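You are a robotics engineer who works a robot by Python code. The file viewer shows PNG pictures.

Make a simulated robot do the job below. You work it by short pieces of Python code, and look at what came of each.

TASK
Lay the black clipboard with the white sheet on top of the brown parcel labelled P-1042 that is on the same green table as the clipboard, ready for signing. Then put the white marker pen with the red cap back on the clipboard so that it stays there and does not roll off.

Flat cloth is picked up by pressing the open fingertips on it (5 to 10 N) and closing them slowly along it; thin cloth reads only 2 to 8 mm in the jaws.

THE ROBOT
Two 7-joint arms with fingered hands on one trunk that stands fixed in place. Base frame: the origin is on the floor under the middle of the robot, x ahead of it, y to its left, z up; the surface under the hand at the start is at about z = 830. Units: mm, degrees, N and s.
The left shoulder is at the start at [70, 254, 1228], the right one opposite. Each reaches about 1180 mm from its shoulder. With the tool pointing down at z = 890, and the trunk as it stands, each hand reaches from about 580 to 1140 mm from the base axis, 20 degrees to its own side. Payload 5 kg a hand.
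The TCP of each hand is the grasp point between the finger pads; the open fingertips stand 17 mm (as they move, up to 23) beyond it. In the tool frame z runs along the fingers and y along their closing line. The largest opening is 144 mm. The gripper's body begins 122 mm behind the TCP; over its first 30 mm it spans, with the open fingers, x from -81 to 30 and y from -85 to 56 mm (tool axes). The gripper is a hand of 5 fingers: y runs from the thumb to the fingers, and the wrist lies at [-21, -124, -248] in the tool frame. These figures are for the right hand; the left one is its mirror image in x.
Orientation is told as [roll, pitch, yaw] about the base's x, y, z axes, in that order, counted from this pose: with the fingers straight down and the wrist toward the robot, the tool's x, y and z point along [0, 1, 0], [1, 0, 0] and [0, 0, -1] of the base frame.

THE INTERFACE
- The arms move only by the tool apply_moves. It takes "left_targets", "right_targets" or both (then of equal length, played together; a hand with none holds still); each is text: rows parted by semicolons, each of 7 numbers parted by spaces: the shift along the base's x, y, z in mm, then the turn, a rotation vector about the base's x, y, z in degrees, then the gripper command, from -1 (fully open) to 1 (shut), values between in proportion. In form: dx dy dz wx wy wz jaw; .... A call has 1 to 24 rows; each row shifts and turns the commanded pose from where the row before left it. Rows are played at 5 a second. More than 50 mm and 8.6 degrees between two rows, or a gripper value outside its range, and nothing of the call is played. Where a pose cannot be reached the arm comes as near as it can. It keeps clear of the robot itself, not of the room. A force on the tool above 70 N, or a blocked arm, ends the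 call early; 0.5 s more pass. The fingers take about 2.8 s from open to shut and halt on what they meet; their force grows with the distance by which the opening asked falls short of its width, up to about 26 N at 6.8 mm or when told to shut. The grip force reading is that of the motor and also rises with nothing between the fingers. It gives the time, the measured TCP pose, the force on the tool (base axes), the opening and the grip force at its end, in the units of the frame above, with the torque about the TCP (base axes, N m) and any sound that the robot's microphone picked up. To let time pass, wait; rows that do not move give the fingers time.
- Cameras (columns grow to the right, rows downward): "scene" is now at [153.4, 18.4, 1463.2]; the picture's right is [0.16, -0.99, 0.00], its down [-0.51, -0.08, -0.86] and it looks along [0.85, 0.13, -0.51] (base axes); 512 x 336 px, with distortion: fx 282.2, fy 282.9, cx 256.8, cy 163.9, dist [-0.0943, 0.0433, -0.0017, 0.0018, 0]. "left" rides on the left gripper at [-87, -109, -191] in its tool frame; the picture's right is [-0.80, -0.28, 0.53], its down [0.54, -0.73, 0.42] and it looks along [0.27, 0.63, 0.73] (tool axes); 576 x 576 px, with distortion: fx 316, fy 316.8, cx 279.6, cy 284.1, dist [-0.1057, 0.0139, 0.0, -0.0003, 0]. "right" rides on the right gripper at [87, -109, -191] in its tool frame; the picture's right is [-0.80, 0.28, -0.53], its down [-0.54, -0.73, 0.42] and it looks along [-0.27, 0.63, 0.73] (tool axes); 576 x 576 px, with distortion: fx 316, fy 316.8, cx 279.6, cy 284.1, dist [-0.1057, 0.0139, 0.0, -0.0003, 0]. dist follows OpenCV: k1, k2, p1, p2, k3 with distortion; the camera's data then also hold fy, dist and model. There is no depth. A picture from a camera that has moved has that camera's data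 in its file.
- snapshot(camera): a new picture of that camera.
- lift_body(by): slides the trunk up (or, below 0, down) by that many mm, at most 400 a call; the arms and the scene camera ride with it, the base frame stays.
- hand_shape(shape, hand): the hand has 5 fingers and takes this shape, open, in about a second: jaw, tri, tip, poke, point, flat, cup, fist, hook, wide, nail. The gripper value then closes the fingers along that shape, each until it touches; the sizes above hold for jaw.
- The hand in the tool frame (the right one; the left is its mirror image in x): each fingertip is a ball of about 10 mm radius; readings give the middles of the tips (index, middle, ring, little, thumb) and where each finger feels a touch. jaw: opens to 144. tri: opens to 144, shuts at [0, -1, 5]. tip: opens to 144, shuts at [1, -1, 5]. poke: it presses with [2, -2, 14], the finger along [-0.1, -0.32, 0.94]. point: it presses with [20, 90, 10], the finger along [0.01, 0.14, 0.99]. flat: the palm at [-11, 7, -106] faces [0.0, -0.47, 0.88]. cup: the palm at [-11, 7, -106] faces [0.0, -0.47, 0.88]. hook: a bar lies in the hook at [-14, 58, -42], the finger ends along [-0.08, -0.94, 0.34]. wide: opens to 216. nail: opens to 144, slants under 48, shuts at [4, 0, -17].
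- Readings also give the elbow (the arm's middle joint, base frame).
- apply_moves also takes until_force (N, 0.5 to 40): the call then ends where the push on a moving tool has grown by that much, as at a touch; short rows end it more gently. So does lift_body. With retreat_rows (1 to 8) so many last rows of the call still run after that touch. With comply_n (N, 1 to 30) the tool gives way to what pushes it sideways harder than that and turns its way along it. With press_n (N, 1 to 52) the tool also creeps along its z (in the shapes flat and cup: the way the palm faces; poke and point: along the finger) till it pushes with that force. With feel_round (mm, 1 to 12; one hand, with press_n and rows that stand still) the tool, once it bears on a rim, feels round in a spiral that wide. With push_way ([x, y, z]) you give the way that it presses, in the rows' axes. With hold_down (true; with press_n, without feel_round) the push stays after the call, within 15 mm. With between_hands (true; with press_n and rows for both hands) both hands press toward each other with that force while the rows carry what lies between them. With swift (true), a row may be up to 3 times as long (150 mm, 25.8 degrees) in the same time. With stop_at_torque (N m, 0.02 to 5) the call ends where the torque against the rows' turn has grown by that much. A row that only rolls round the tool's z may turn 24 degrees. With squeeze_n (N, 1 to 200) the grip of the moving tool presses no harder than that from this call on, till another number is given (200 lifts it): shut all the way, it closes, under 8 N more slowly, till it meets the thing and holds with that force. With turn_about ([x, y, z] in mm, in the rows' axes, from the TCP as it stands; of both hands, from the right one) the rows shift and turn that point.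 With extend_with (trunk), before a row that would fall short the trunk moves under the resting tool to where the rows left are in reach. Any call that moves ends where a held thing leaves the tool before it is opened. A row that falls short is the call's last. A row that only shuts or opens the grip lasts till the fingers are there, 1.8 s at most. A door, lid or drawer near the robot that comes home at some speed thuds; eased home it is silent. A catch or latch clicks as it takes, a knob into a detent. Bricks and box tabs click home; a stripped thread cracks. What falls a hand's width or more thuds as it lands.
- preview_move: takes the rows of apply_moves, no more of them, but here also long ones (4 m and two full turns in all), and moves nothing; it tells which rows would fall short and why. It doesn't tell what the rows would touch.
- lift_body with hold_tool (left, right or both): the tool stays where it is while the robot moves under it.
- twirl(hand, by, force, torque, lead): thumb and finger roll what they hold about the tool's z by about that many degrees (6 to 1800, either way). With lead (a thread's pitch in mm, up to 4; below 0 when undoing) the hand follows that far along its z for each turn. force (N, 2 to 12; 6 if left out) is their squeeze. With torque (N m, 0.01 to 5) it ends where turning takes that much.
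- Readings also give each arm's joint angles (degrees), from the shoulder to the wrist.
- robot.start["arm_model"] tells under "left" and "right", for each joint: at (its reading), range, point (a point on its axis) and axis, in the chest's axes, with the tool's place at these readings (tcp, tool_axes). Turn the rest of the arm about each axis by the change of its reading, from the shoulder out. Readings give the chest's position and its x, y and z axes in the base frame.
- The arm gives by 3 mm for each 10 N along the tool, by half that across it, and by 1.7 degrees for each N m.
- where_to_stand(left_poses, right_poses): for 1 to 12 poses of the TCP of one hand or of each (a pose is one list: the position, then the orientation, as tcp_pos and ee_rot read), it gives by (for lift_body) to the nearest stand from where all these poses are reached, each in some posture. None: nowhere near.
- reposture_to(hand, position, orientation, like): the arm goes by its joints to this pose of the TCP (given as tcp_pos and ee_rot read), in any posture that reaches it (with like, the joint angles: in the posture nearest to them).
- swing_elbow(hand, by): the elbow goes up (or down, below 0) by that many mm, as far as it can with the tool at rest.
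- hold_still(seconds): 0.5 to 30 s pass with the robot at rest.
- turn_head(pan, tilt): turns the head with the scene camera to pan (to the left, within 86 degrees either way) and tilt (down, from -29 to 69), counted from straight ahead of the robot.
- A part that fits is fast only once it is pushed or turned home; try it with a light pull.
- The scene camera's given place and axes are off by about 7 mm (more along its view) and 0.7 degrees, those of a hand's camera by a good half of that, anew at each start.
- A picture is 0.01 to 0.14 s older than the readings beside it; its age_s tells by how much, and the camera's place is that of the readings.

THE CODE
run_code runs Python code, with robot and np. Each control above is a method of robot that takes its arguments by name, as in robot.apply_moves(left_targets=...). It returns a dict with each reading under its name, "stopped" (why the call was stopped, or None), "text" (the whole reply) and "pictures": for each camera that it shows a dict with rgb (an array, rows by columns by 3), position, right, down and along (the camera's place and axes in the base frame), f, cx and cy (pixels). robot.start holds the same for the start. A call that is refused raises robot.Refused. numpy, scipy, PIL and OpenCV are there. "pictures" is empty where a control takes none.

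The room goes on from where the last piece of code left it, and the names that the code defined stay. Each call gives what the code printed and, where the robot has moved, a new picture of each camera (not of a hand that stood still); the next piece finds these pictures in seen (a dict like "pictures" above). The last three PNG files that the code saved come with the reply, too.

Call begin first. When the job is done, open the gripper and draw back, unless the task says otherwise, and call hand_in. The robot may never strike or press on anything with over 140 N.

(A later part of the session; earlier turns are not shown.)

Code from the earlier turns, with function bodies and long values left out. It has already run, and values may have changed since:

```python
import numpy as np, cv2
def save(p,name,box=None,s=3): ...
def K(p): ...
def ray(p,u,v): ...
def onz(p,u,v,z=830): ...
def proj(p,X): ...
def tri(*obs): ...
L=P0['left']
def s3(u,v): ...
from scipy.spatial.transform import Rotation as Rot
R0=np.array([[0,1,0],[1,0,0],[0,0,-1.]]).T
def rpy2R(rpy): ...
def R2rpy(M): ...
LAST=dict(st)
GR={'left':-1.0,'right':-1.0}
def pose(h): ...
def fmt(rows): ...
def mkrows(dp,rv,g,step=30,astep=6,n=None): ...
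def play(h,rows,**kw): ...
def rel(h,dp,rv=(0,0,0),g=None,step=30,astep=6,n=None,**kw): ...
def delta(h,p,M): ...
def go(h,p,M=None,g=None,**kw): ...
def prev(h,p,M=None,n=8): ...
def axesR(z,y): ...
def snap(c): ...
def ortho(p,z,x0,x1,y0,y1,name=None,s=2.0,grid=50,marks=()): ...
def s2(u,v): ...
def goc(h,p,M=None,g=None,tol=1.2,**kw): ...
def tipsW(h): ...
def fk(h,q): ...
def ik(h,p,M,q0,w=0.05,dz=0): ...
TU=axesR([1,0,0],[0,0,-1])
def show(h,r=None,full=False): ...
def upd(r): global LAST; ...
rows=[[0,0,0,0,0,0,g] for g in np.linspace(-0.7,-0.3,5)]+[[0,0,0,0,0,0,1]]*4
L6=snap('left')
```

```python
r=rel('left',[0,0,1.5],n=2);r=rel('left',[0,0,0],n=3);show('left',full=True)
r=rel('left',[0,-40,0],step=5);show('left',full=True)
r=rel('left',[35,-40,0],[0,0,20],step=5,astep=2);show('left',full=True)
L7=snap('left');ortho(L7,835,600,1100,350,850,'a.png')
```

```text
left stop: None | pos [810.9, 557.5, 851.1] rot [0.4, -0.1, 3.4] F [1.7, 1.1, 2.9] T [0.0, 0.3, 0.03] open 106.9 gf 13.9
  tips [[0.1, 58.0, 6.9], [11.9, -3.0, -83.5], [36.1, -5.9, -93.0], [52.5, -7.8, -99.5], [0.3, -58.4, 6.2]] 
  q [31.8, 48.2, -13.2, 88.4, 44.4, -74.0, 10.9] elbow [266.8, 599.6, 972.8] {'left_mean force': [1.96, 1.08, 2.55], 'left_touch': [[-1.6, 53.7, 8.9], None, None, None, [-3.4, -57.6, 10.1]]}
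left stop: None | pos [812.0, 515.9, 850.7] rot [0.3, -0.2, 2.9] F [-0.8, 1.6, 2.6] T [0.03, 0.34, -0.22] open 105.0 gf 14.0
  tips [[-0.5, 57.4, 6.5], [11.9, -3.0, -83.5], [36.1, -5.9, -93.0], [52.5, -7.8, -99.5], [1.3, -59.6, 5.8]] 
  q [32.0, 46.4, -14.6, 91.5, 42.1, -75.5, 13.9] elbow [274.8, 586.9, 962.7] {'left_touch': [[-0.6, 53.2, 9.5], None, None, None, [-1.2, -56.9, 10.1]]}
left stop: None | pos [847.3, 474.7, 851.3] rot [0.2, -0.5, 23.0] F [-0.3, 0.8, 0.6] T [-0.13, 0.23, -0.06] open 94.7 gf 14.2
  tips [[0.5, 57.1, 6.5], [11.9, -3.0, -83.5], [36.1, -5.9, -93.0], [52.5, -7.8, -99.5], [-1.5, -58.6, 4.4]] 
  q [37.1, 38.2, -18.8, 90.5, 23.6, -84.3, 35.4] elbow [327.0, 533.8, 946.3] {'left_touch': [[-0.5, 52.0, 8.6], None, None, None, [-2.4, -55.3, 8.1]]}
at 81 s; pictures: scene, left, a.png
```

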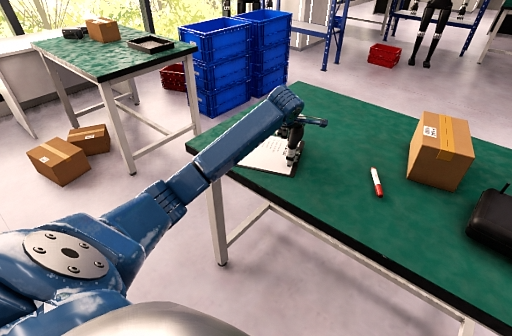

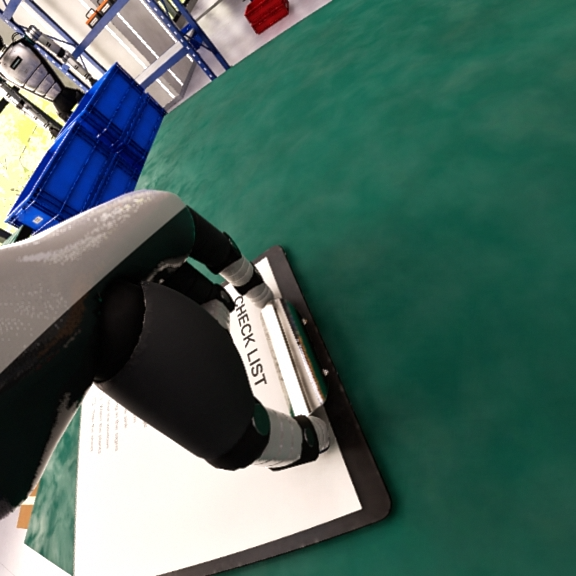

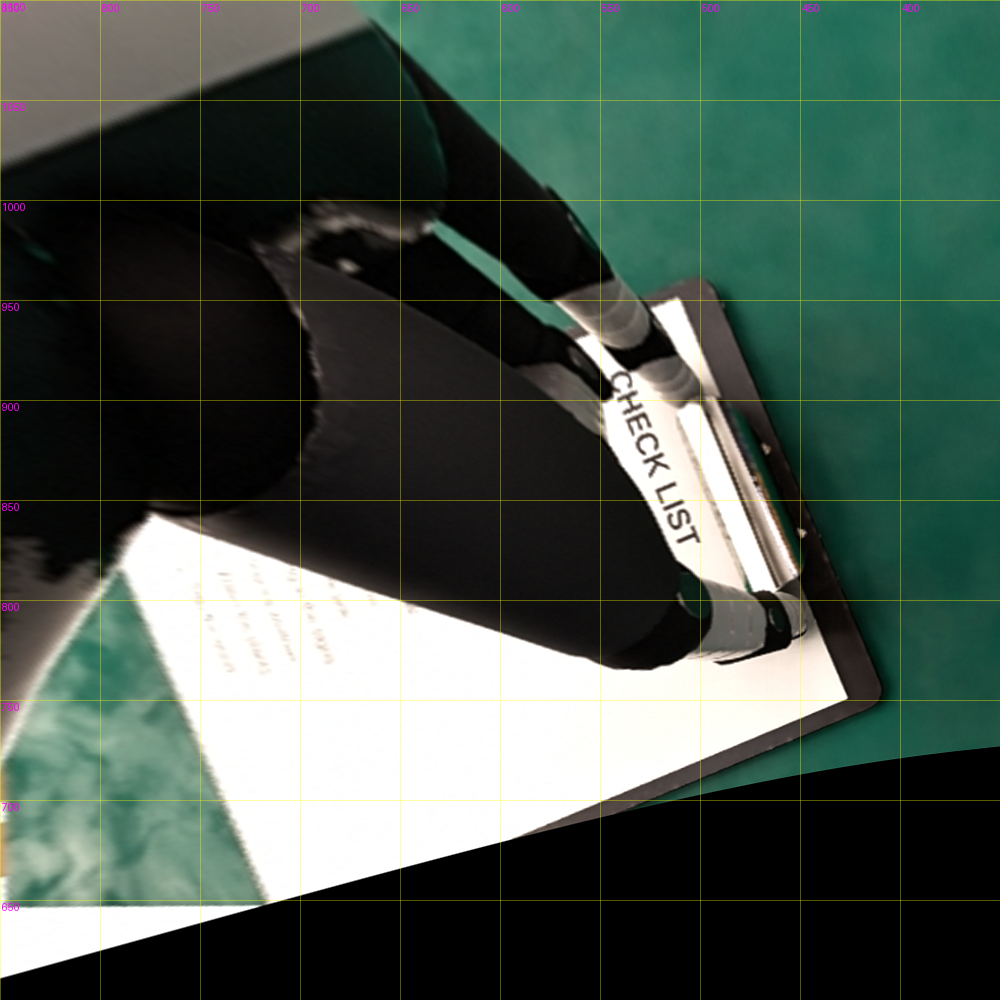

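```python
prev('left',[860,470,851],[0,0,90],n=15)
r=rel('left',[15,-5,0],[0,0,35],step=5,astep=2.5);show('left',full=True)
r=rel('left',[0,0,0],[0,0,32],step=5,astep=2.5);show('left',full=True)
L7=snap('left');ortho(L7,835,500,1000,250,750,'a.png')
st=upd(robot.turn_head(pan=25,tilt=42))
```

```text
every row is in reach
left fingertips at the last pose, as now bent (base frame): [[859.0, 529.0, 845.0], [847.0, 469.0, 935.0], [823.0, 466.0, 944.0], [807.0, 464.0, 951.0], [860.0, 413.0, 846.0]]
left stop: None | pos [862.4, 470.9, 850.3] rot [0.1, -0.3, 57.9] F [-0.4, 0.3, 0.8] T [-0.23, 0.13, -0.23] open 96.4 gf 14.0
  tips [[0.5, 57.1, 6.5], [11.9, -3.0, -83.5], [36.1, -5.9, -93.0], [52.5, -7.8, -99.5], [-0.1, -57.6, 5.0]] 
  q [43.0, 28.5, -20.8, 83.1, 2.6, -101.0, 62.2] elbow [376.7, 466.7, 943.1] {'left_touch': [[-0.3, 50.8, 6.1], None, None, None, [-0.5, -53.6, 8.2]]}
left stop: None | pos [862.1, 470.8, 851.2] rot [0.3, -0.6, 89.6] F [-0.1, 0.5, -0.4] T [-0.23, -0.02, -0.16] open 94.5 gf 14.1
  tips [[0.5, 57.1, 6.5], [11.9, -3.0, -83.5], [36.1, -5.9, -93.0], [52.5, -7.8, -99.5], [-1.6, -58.2, 3.8]] 
  q [49.7, 20.6, -20.3, 69.9, -9.9, -114.6, 83.9] elbow [428.0, 407.6, 963.8] {'left_touch': [[0.0, 49.9, 5.8], None, None, None, [-2.1, -54.2, 6.7]]}
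at 88 s; pictures: scene, left, a.png
```

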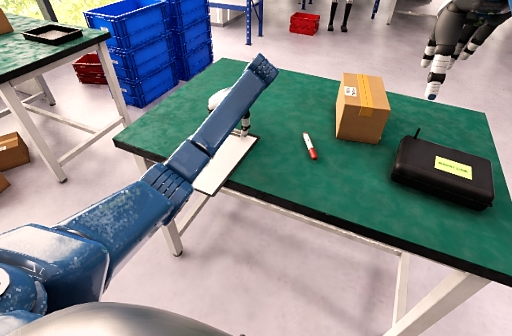

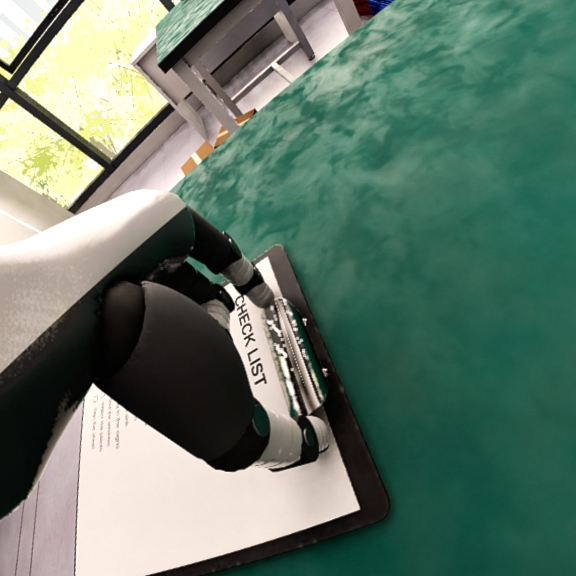

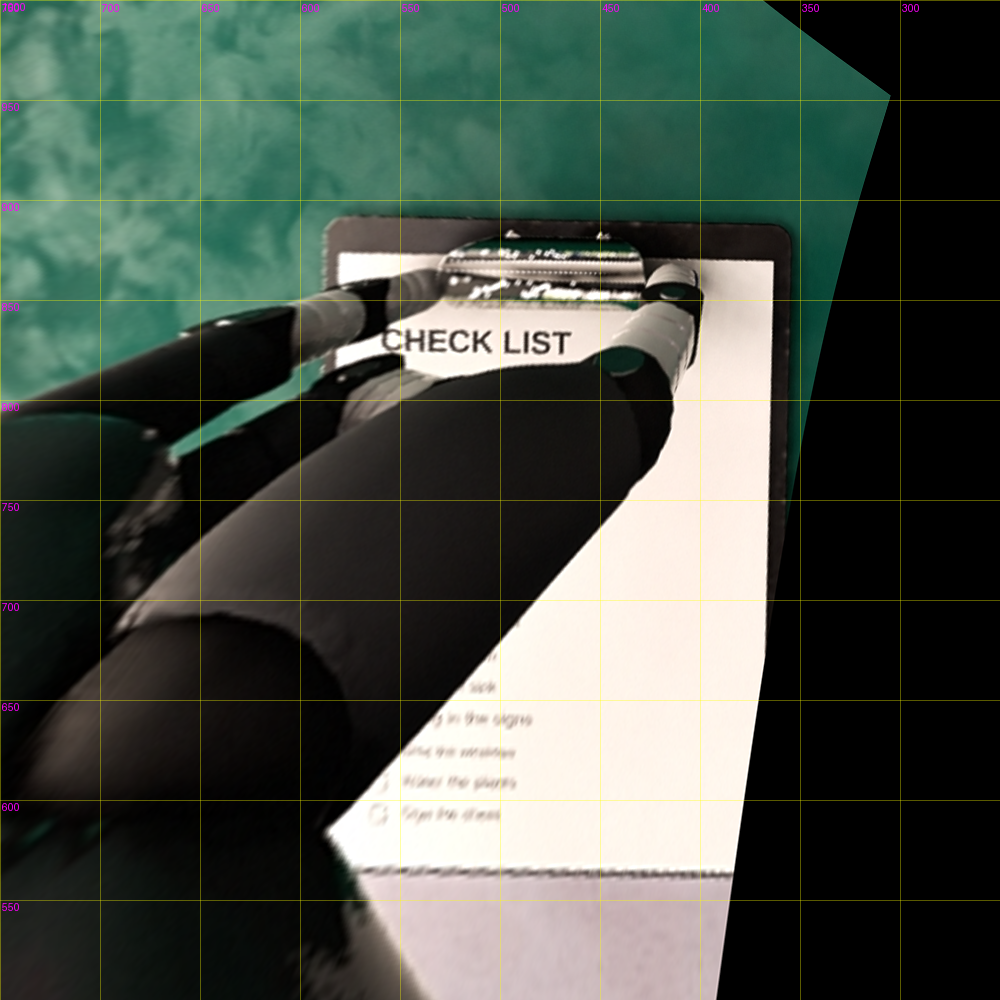

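```python
prev('left',[834,471,851],None,n=4)
r=rel('left',[-28,0,0],[0,0,1],step=4);show('left',full=True)
r=play('left',[[0,0,0,0,0,0,-0.75]]*4);show('left',full=True)
r=rel('left',[0,0,50],step=10);show('left')
r=go('left',[760,540,1030],[0,0,10]);show('left',full=True)
L8=snap('left');ortho(L8,835,500,1000,250,750,'a.png')
```

```text
every row is in reach
left fingertips at the last pose, as now bent (base frame): [[834.0, 528.0, 845.0], [823.0, 467.0, 934.0], [799.0, 464.0, 943.0], [783.0, 462.0, 950.0], [835.0, 412.0, 846.0]]
left stop: None | pos [834.9, 471.9, 850.5] rot [0.2, -0.2, 91.1] F [1.8, -0.7, 3.4] T [-0.25, -0.05, 0.15] open 94.9 gf 14.2
  tips [[0.5, 57.1, 6.5], [11.9, -3.0, -83.5], [36.1, -5.9, -93.0], [52.5, -7.8, -99.5], [-1.9, -58.6, 3.3]] 
  q [44.9, 15.4, -9.6, 75.8, -22.0, -116.0, 77.0] elbow [412.1, 372.0, 928.0] {'left_touch': [[-0.9, 48.9, 5.9], None, None, None, [-3.0, -53.9, 7.0]]}
left stop: None | pos [834.5, 472.3, 850.8] rot [0.3, -0.5, 91.2] F [0.9, -0.9, 0.5] T [0.01, 0.0, 0.01] open 125.7 gf 0.1
  tips [[-0.5, 71.7, 7.0], [13.2, -5.7, -67.2], [34.2, -10.5, -79.0], [52.1, -11.9, -88.3], [-1.6, -75.0, 4.4]] 
  q [45.0, 15.4, -9.7, 75.6, -22.1, -116.2, 77.0] elbow [415.4, 372.8, 929.0] {'left_mean force': [-0.11, -0.29, -0.33]}
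left stop: None | pos [835.1, 470.1, 900.9] rot [0.3, -0.3, 91.2] F [0.7, -0.4, 0.3] T [-0.04, 0.01, 0.0] open 125.7 gf 0.0
left stop: None | pos [761.1, 541.5, 1029.5] rot [0.3, -0.7, 9.7] F [-0.2, 1.0, 0.1] T [-0.03, -0.01, 0.0] open 125.7 gf 0.0
  tips [[-0.5, 71.7, 7.0], [13.2, -5.7, -67.2], [34.2, -10.5, -79.0], [52.1, -11.9, -88.3], [-1.2, -73.7, 4.3]] 
  q [41.8, 25.9, 14.0, 101.4, 19.1, -109.7, -2.5] elbow [371.6, 465.9, 933.5] {}
at 98 s; pictures: scene, left, a.png
```

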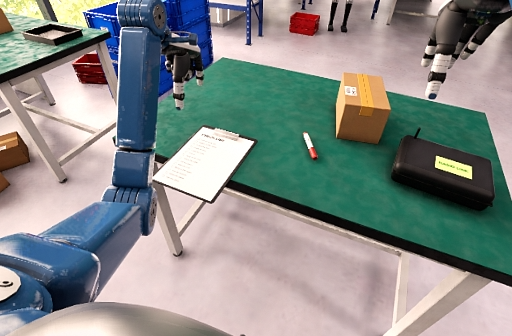

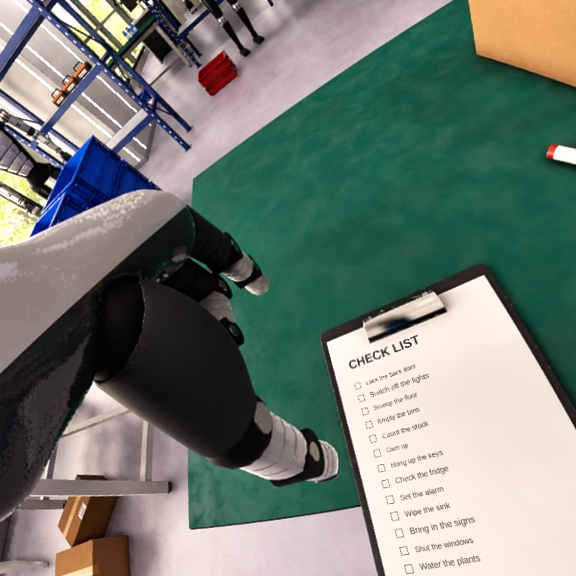

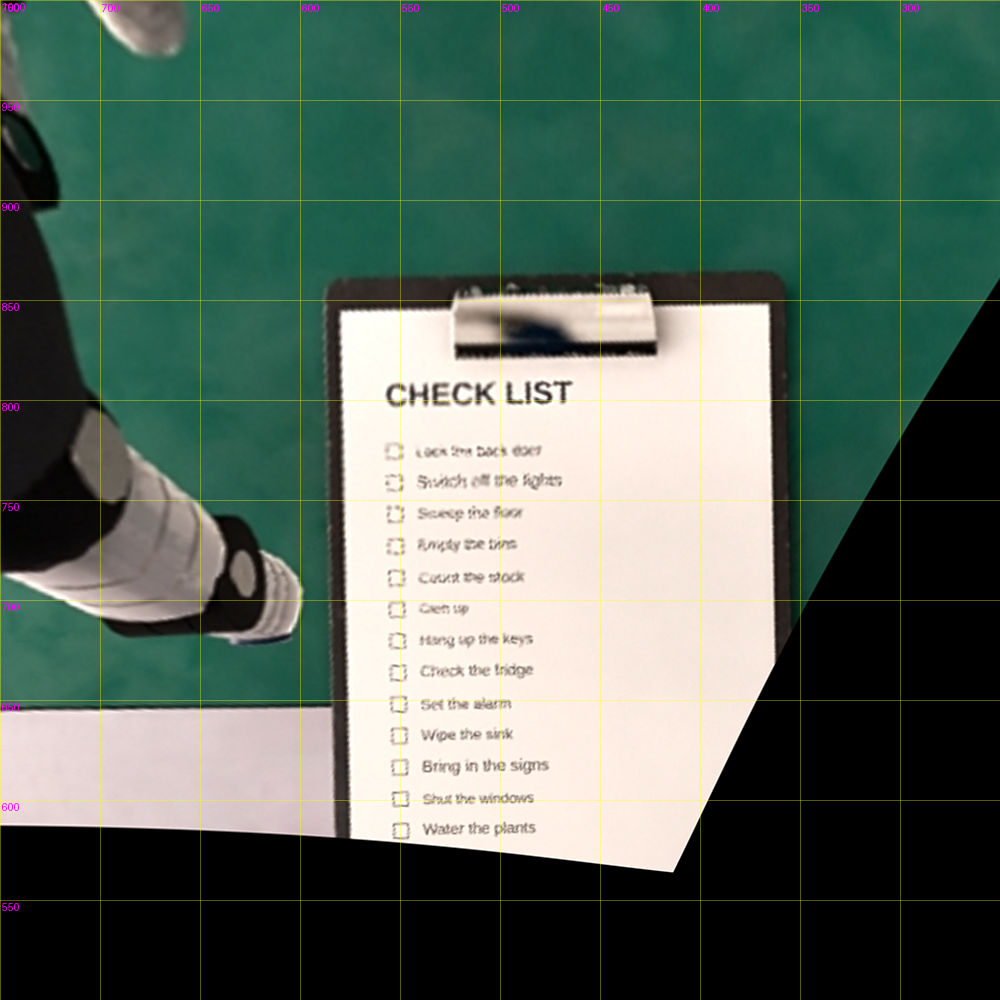

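```python
r=go('right',[800,-300,1190],[0,0,45]);show('right')
r=go('left',[940,200,1130],[0,0,-5]);show('left',full=True)
L9=snap('left');R1=snap('right')
r=go('left',[1040,260,1130],[0,0,-30]);show('left',full=True)
L10=snap('left')
save(L9,'a.png',None,2);save(L10,'b.png',None,2);save(R1,'c.png',None,2)
```

```text
right stop: None | pos [797.2, -302.3, 1191.7] rot [0.2, 0.3, 44.9] F [0.1, 0.6, -0.1] T [0.01, -0.04, 0.01] open 143.8 gf 0.0
left stop: None | pos [940.4, 199.8, 1129.4] rot [0.0, 0.1, -4.8] F [-1.1, 0.0, -0.2] T [0.0, -0.01, -0.01] open 125.7 gf 0.0
  tips [[-0.5, 71.7, 7.0], [13.2, -5.7, -67.2], [34.2, -10.5, -79.0], [52.1, -11.9, -88.3], [-1.2, -73.7, 4.3]] 
  q [69.0, 12.8, -21.0, 75.3, 24.7, -100.8, 13.5] elbow [511.6, 344.5, 1089.0] {}
left stop: None | pos [1039.5, 262.3, 1131.1] rot [0.0, 0.0, -30.1] F [-0.5, -1.5, 0.1] T [0.01, -0.01, 0.01] open 125.7 gf 0.1
  tips [[-0.5, 71.7, 7.0], [13.2, -5.7, -67.2], [34.2, -10.5, -79.0], [52.1, -11.9, -88.3], [-1.2, -73.7, 4.3]] 
  q [85.4, 11.3, -18.2, 33.6, 39.0, -83.9, -26.5] elbow [531.5, 335.9, 1219.1] {}
at 107 s; pictures: scene, right, left, a.png, b.png, c.png
```

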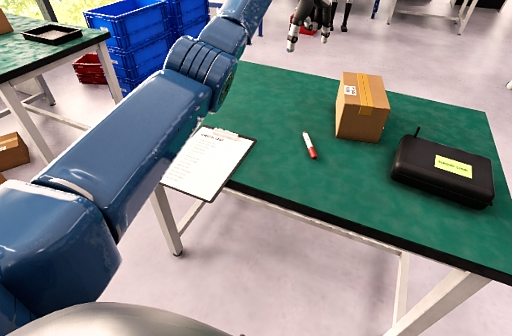

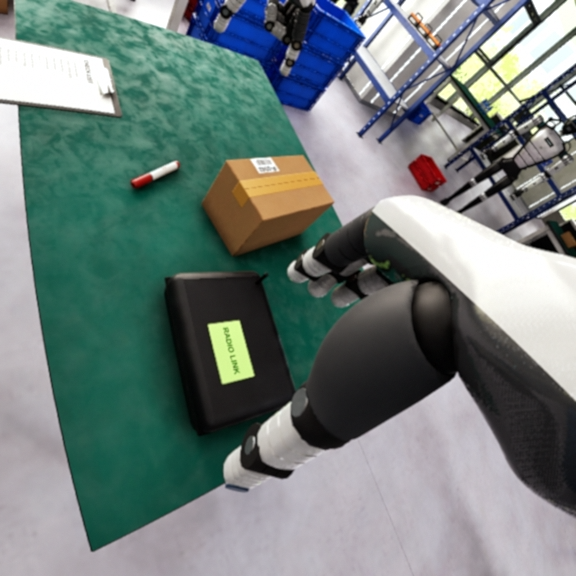

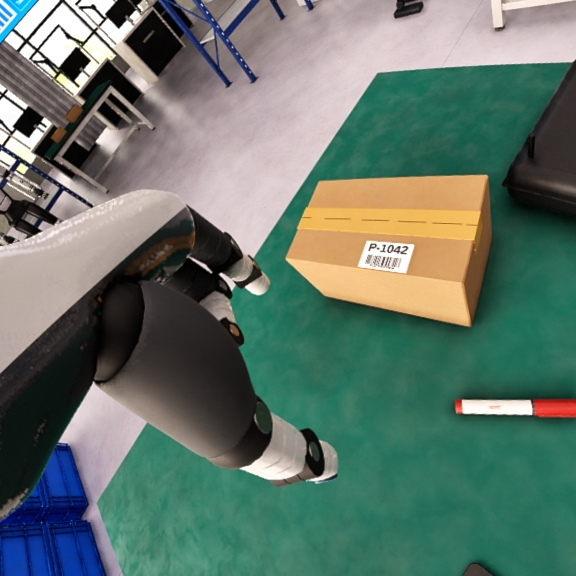

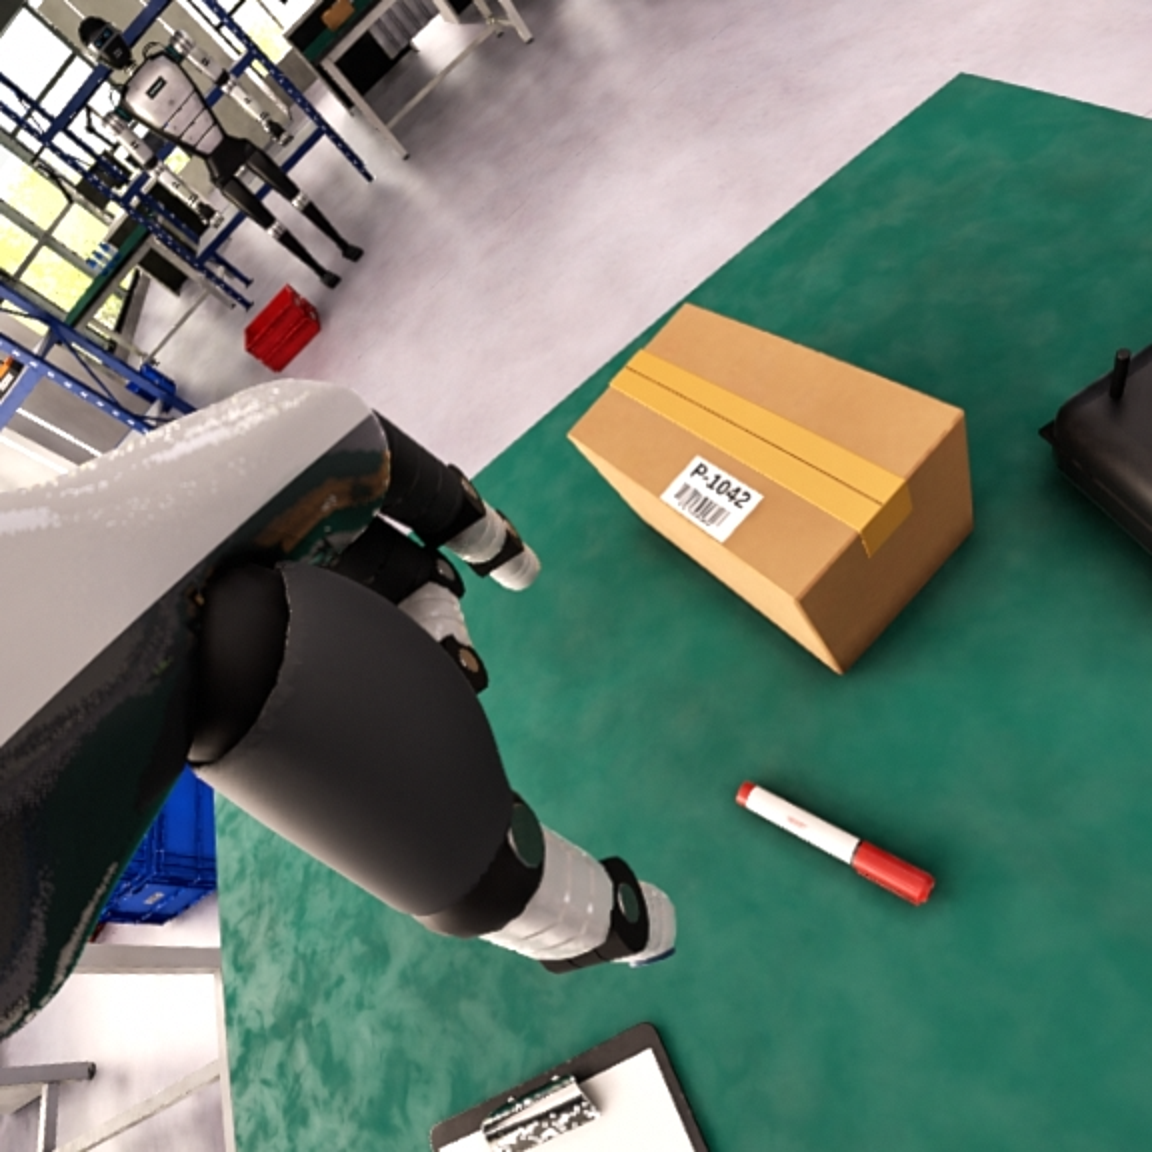

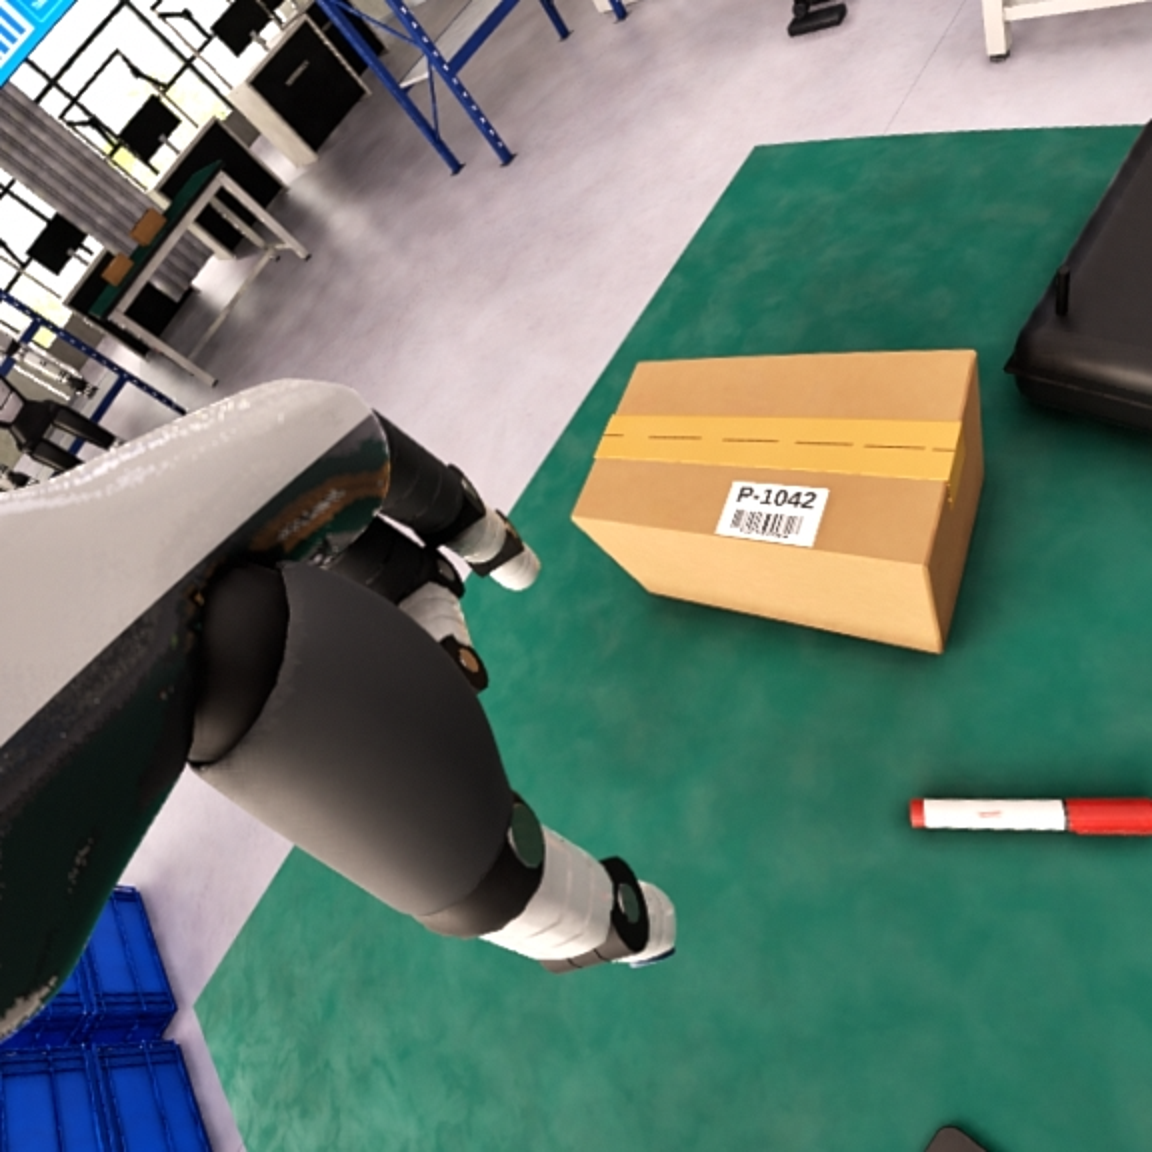

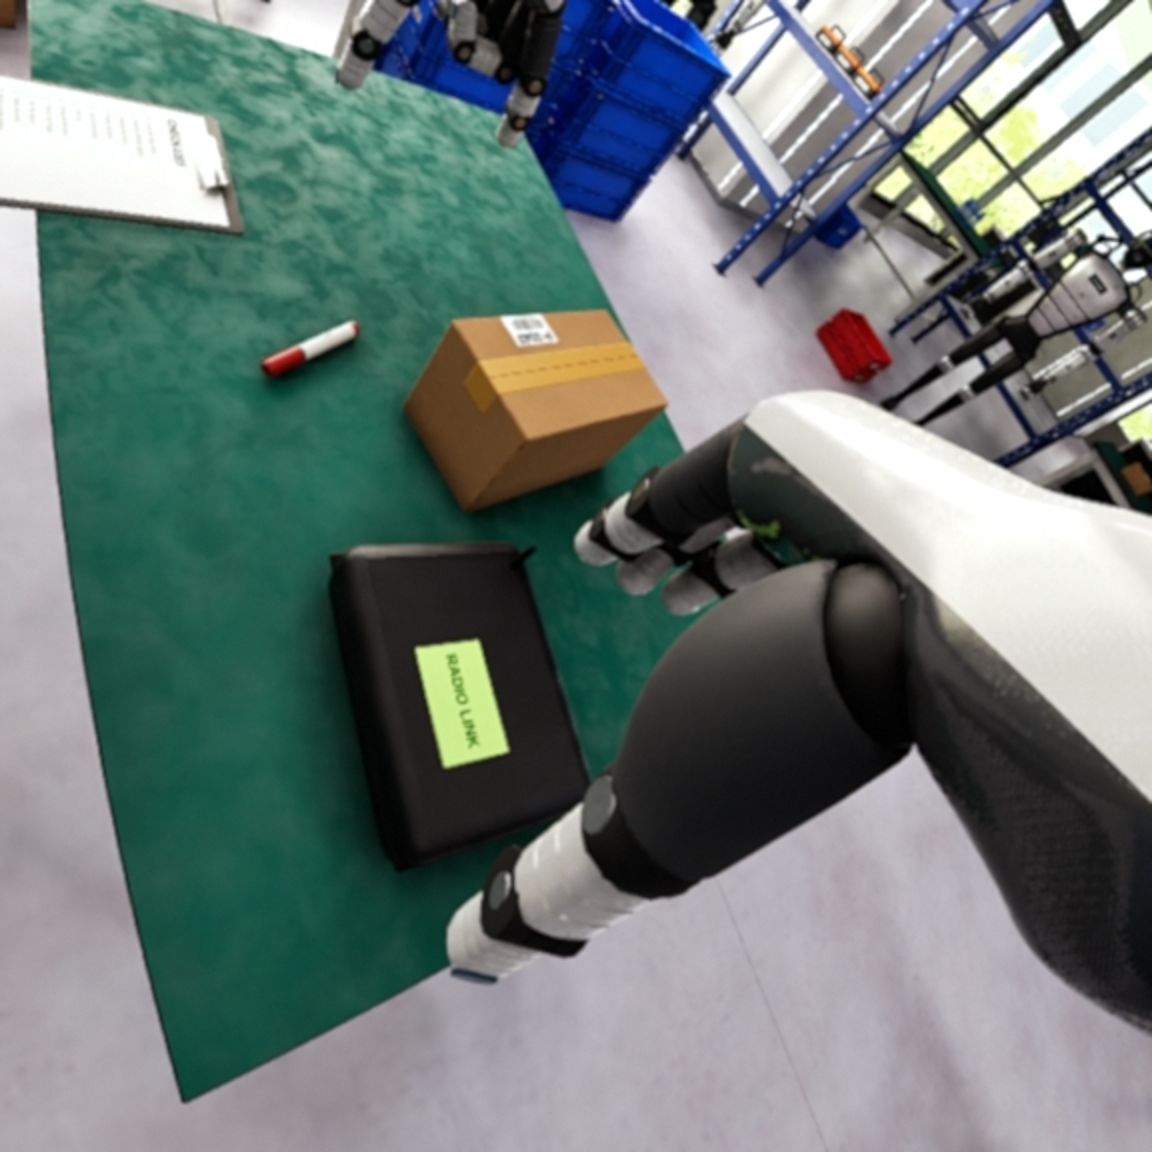

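```python
BOX={}
for n,a,b,c,d in [('NL',(799,600),(926,564),(876,102),(453,320)),('NR',(963,410),(976,350),(972,10),(527,440)),('FL',(567,435),(571,517),(716,86),(607,310)),('FR',(687,303),(637,362),(796,9),(667,403))]:
    X,e=tri((L9,*s2(*a)),(L10,*s2(*b)),(L,*s2(*c)));print(n,X,e,tri((L9,*s2(*a)),(L10,*s2(*b)),(L,*s2(*c)),(R1,*s2(*d))));BOX[n]=X
print('bot',tri((L9,*s2(842,674)),(L10,*s2(942,654)),(L,*s2(898,222))))
print('pen tail',tri((L9,*s2(740,792)),(L10,*s2(911,813)),(L,*s2(828,290))))
print('pen cap',tri((L9,*s2(930,891)),(L,*s2(962,298))))
ortho(L9,975,900,1350,-150,300,'a.png');ortho(L10,975,900,1350,-150,300,'b.png')
for nm,p,M in [('pre',[500,468,835],TU),('pinch',[620,468,835],TU),('mid',[800,300,1030],TU),('place',[990,35,985],Rot.from_euler('z',13,degrees=True).as_matrix()@TU)]:
    print(nm)
    for q0 in [[0,55,-15,125,10,-55,-120],[10,30,-15,120,-150,60,30],[40,40,-50,110,20,-70,-110]]:
        q,e=ik('left',np.array(p),M,np.array(q0,float),w=0.02)
        print('  ',q,round(e,1),fk('left',q)[2][3])
```

```text
NL [994.5 107.  981.7] [2.3, 1.0, 2.6] (array([998.3, 104.4, 976.5]), [1.8, 3.3, 4.0, 3.1])
NR [1026.7  -32.1  983.9] [3.1, 1.8, 3.4] (array([1032.3,  -38.8,  975.5]), [0.5, 4.1, 6.1, 3.1])
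FL [1236.2  164.2  980. ] [0.8, 1.1, 1.1] (array([1247.7,  161.6,  971.6]), [3.0, 3.4, 3.6, 3.1])
FR [1271.5   20.7  979.8] [2.4, 1.2, 3.4] (array([1279. ,   16.8,  972.9]), [0.3, 1.5, 5.7, 4.2])
bot (array([994.9, 109.5, 839.2]), [2.8, 1.9, 3.1])
pen tail (array([962.4, 219.6, 845.2]), [2.3, 3.1, 5.0])
pen cap (array([847.1, 145.8, 844.6]), [1.4, 1.4])
pre
   [ -8.6  98.9 -50.2 140.2 -29.7 -49.6 -63.5] 0.0 [ 101.8  715.4 1264.5]
   [ -42.9   29.9   23.7  140.2 -151.8   48.1   12.4] 0.0 [-176.1  495.2  909.1]
   [ 22.6  96.8 -79.  140.2 -27.1 -47.2 -69.3] 0.0 [  70.8  717.6 1245.1]
pinch
   [ -28.2   65.8   -0.1  130.1   11.2  -44.2 -122.5] 0.0 [  12.3  676.1 1037. ]
   [ -23.8   38.8   11.7  130.1 -155.2   53.6   20.6] 0.0 [-41.9 548.5 879.1]
   [ 22.3  86.8 -62.8 130.2  -5.3 -42.9 -87.4] 0.0 [ 109.1  714.6 1176.3]
mid
   [  33.4   42.8  -28.2  124.2   24.   -83.7 -137.6] 0.0 [293.4 555.2 942.8]
   [  28.2   33.1  -18.5  124.1 -160.3   87.9   31.9] 0.0 [289.1 496.3 886.7]
   [  46.9   54.3  -47.4  124.2   28.6  -76.8 -123.4] 0.0 [ 303.2  614.5 1038.7]
place
   [  51.3    0.2  -40.9   77.1   -8.3  -83.  -129.5] 0.0 [454.2 228.7 949.1]
   [  71.6   12.8  -75.7   77.1 -161.    80.5   76.1] 0.0 [ 515.2  319.9 1082.3]
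   [  62.3    9.2  -60.7   77.1    7.9  -83.  -114.3] 0.0 [ 493.5  293.6 1018.7]
at 107 s; pictures: a.png, b.png
```

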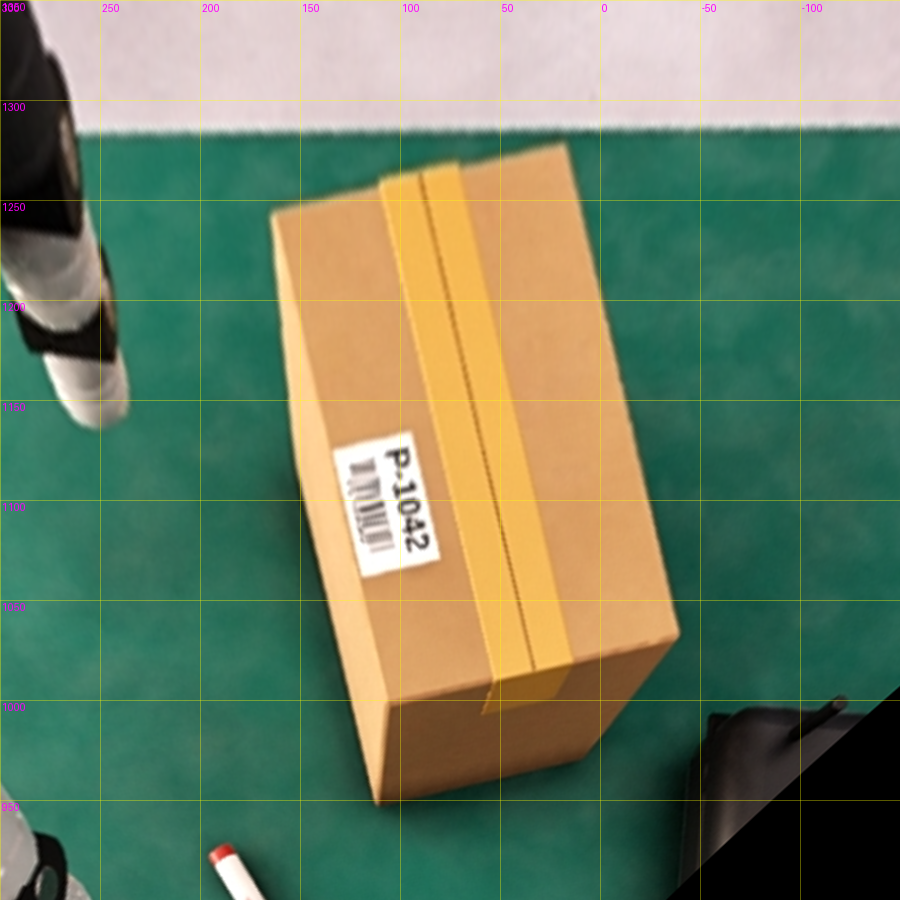

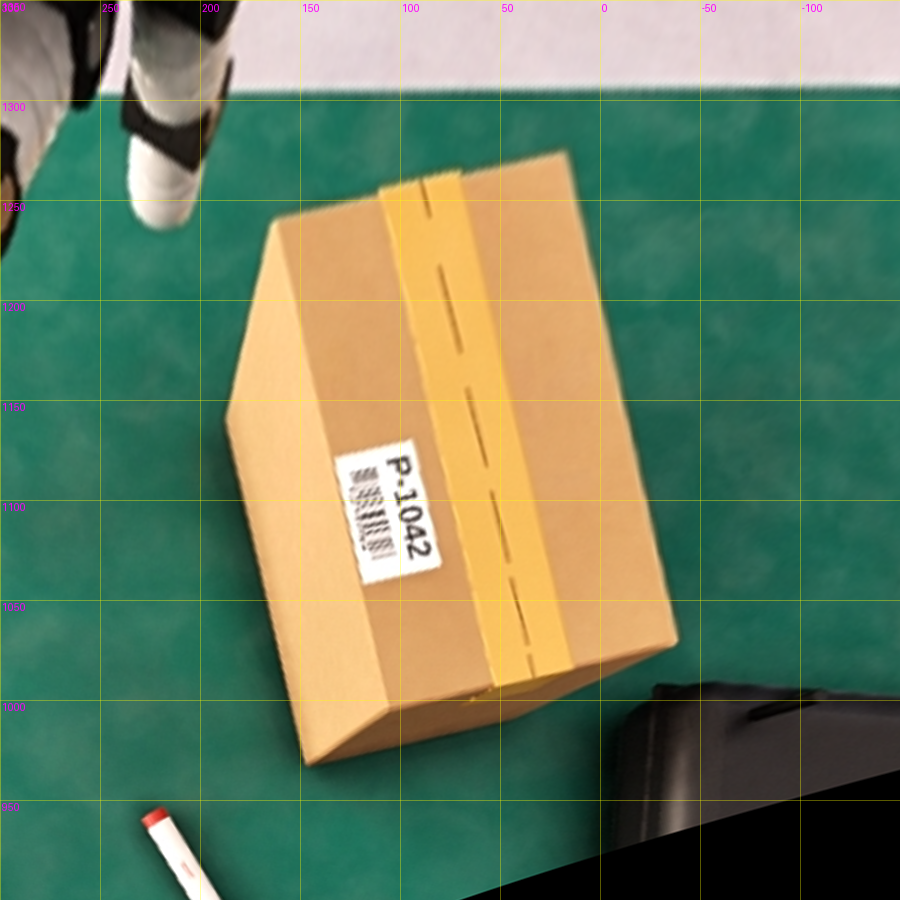

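```python
r=go('left',[800,450,1130],[0,0,0]);show('left')
r=upd(robot.hand_shape(shape='jaw',hand='left'));GR['left']=-1
r=upd(robot.lift_body(by=160));show('left',full=True);show('right');print(LAST['chest position'])
tgt=np.array([700,480,1100.])
q,e=ik('left',tgt,TU,np.array([10,55,-25,122,15,-60,-120.]),w=0.02);print(q,e,fk('left',q)[2][3])
try:
    r=upd(robot.reposture_to(hand='left',position=list(map(float,tgt)),orientation=[180,90,0],like=list(map(float,q))))
except robot.Refused as ex: print(ex)
show('left',full=True);print(pose('left')[1])
```

```text
left stop: None | pos [797.3, 453.3, 1129.1] rot [0.2, -0.3, 0.0] F [-0.4, -0.2, -0.2] T [0.05, 0.01, 0.01] open 125.7 gf 0.0
left stop: None | pos [797.9, 453.0, 1289.3] rot [0.1, -0.2, 0.0] F [0.2, -0.4, 1.2] T [0.0, -0.02, -0.04] open 137.4 gf 0.0
  tips [[-8.0, 80.2, 4.5], [15.9, 82.2, 6.3], [39.1, 83.1, -0.1], [60.3, 80.5, -27.6], [-0.1, -83.4, 2.8]] 
  q [56.4, 39.6, -11.0, 96.5, 42.9, -106.6, 13.1] elbow [392.3, 545.9, 1211.3] {}
right stop: None | pos [797.5, -302.2, 1351.0] rot [0.3, 0.3, 44.9] F [0.8, 0.5, 0.3] T [0.0, -0.01, -0.02] open 143.8 gf 0.0
[8.6, 0.3, 1382.0]
[   2.4   81.3  -20.7  127.8   25.5  -46.5 -116.7] 0.00813037583316829 [ 108.7  712.1 1301.6]
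left stop: None | pos [700.4, 480.5, 1100.5] rot [145.5, 89.8, -34.6] F [0.3, 0.5, -0.4] T [-0.01, 0.01, -0.01] open 137.4 gf 0.0
  tips [[-8.0, 80.2, 4.5], [15.9, 82.2, 6.3], [39.1, 83.1, -0.1], [60.3, 80.5, -27.6], [-0.1, -83.4, 2.8]] 
  q [1.8, 81.8, -20.9, 128.3, 24.1, -46.0, -115.2] elbow [103.5, 714.4, 1310.2] {}
[[-0.  0.  1.]
 [-1. -0. -0.]
 [ 0. -1.  0.]]
at 118 s; pictures: scene, right, left
```

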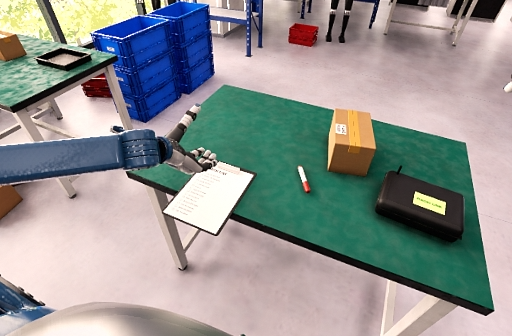

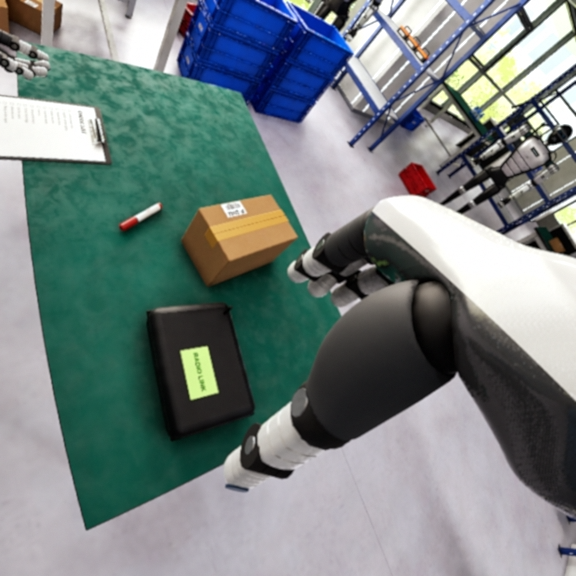

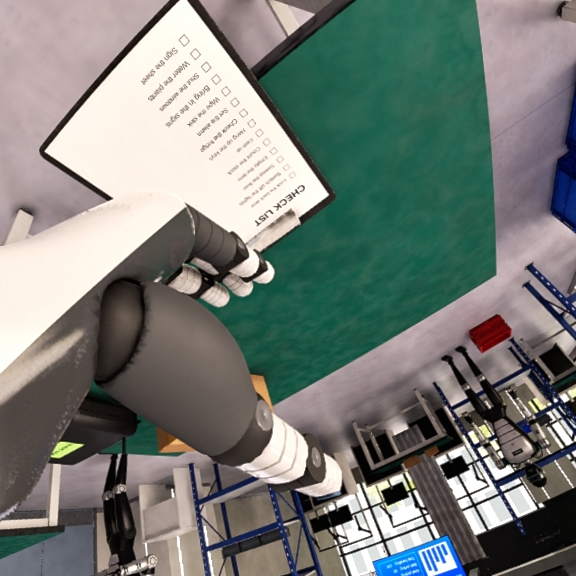

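```python
Lq=snap('left');ortho(Lq,835,450,950,250,750,'c.png')
def Rz(a): return Rot.from_euler('z',a,degrees=True).as_matrix()
def Ry(a): return Rot.from_euler('y',a,degrees=True).as_matrix()
def Rx(a): return Rot.from_euler('x',a,degrees=True).as_matrix()
prev('left',[490,468,950],TU)
MR=Rz(75)@Ry(-35)@R0
prev('right',[620,80,930],MR,n=16)
```

```text
every row is in reach
left fingertips at the last pose, as now bent (base frame): [[494.0, 475.0, 870.0], [495.0, 451.0, 868.0], [489.0, 428.0, 867.0], [462.0, 406.0, 870.0], [493.0, 467.0, 1033.0]]
every row is in reach
right fingertips at the last pose, as now bent (base frame): [[630.0, 148.0, 972.0], [654.0, 143.0, 971.0], [676.0, 135.0, 977.0], [692.0, 112.0, 997.0], [604.0, 16.0, 878.0]]
at 122 s; pictures: scene, c.png
```

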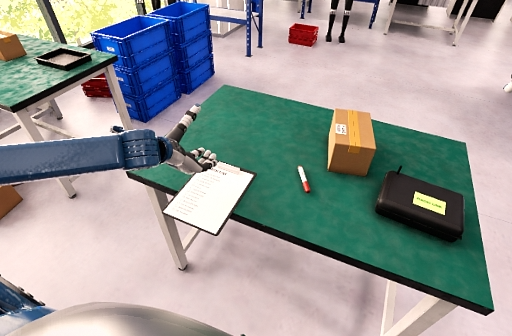

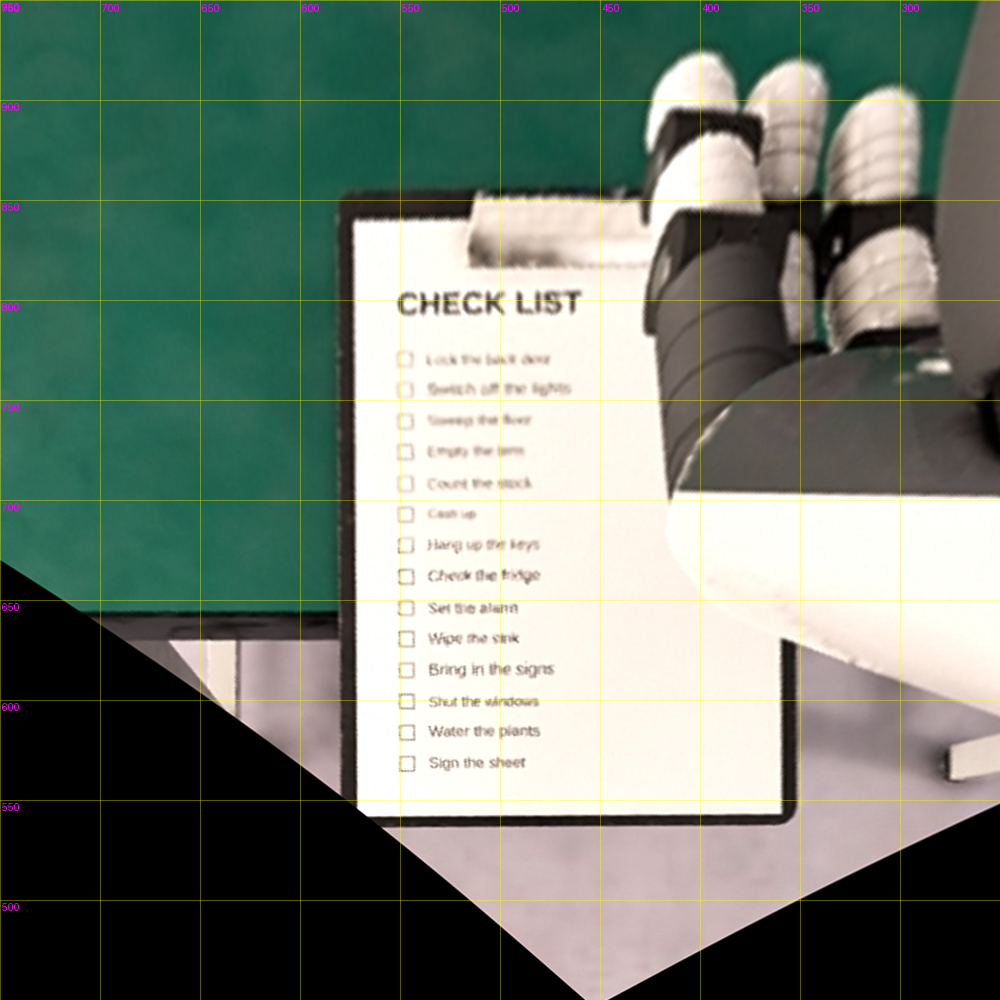

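```python
r=go('left',[560,467,1020],TU,g=-0.2);r=go('left',[485,467,940],TU);r=goc('left',[485,467,834],TU);show('left',full=True)
r=go('right',[560,100,930],MR,g=1);show('right',full=True)
R2=snap('right');save(R2,'a.png',None,2)
```

```text
left stop: None | pos [485.0, 468.0, 833.1] rot [17.6, 89.8, -162.2] F [-0.5, -0.3, 0.5] T [0.01, 0.03, -0.01] open 86.2 gf 0.1
  tips [[-9.0, 53.3, 6.3], [15.2, 54.1, 6.5], [39.1, 53.8, 0.6], [59.4, 57.2, -16.2], [0.5, -53.9, 3.7]] 
  q [-19.5, 76.7, -44.8, 122.4, -41.3, -45.1, -68.7] elbow [50.4, 705.0, 1253.4] {}
right stop: None | pos [558.8, 100.1, 930.9] rot [-0.1, -35.0, 74.8] F [0.0, 0.1, -1.0] T [0.0, -0.02, 0.0] open 7.3 gf 0.1
  tips [[9.0, 7.8, 5.7], [-15.9, 9.6, 5.6], [-38.3, 11.0, 1.6], [-60.3, 57.9, -17.0], [0.1, -20.3, 4.4]] 
  q [15.9, 27.0, -41.0, 113.0, 71.5, -42.3, -40.6] elbow [212.9, -445.0, 981.3] {}
at 135 s; pictures: scene, right, left, a.png
```

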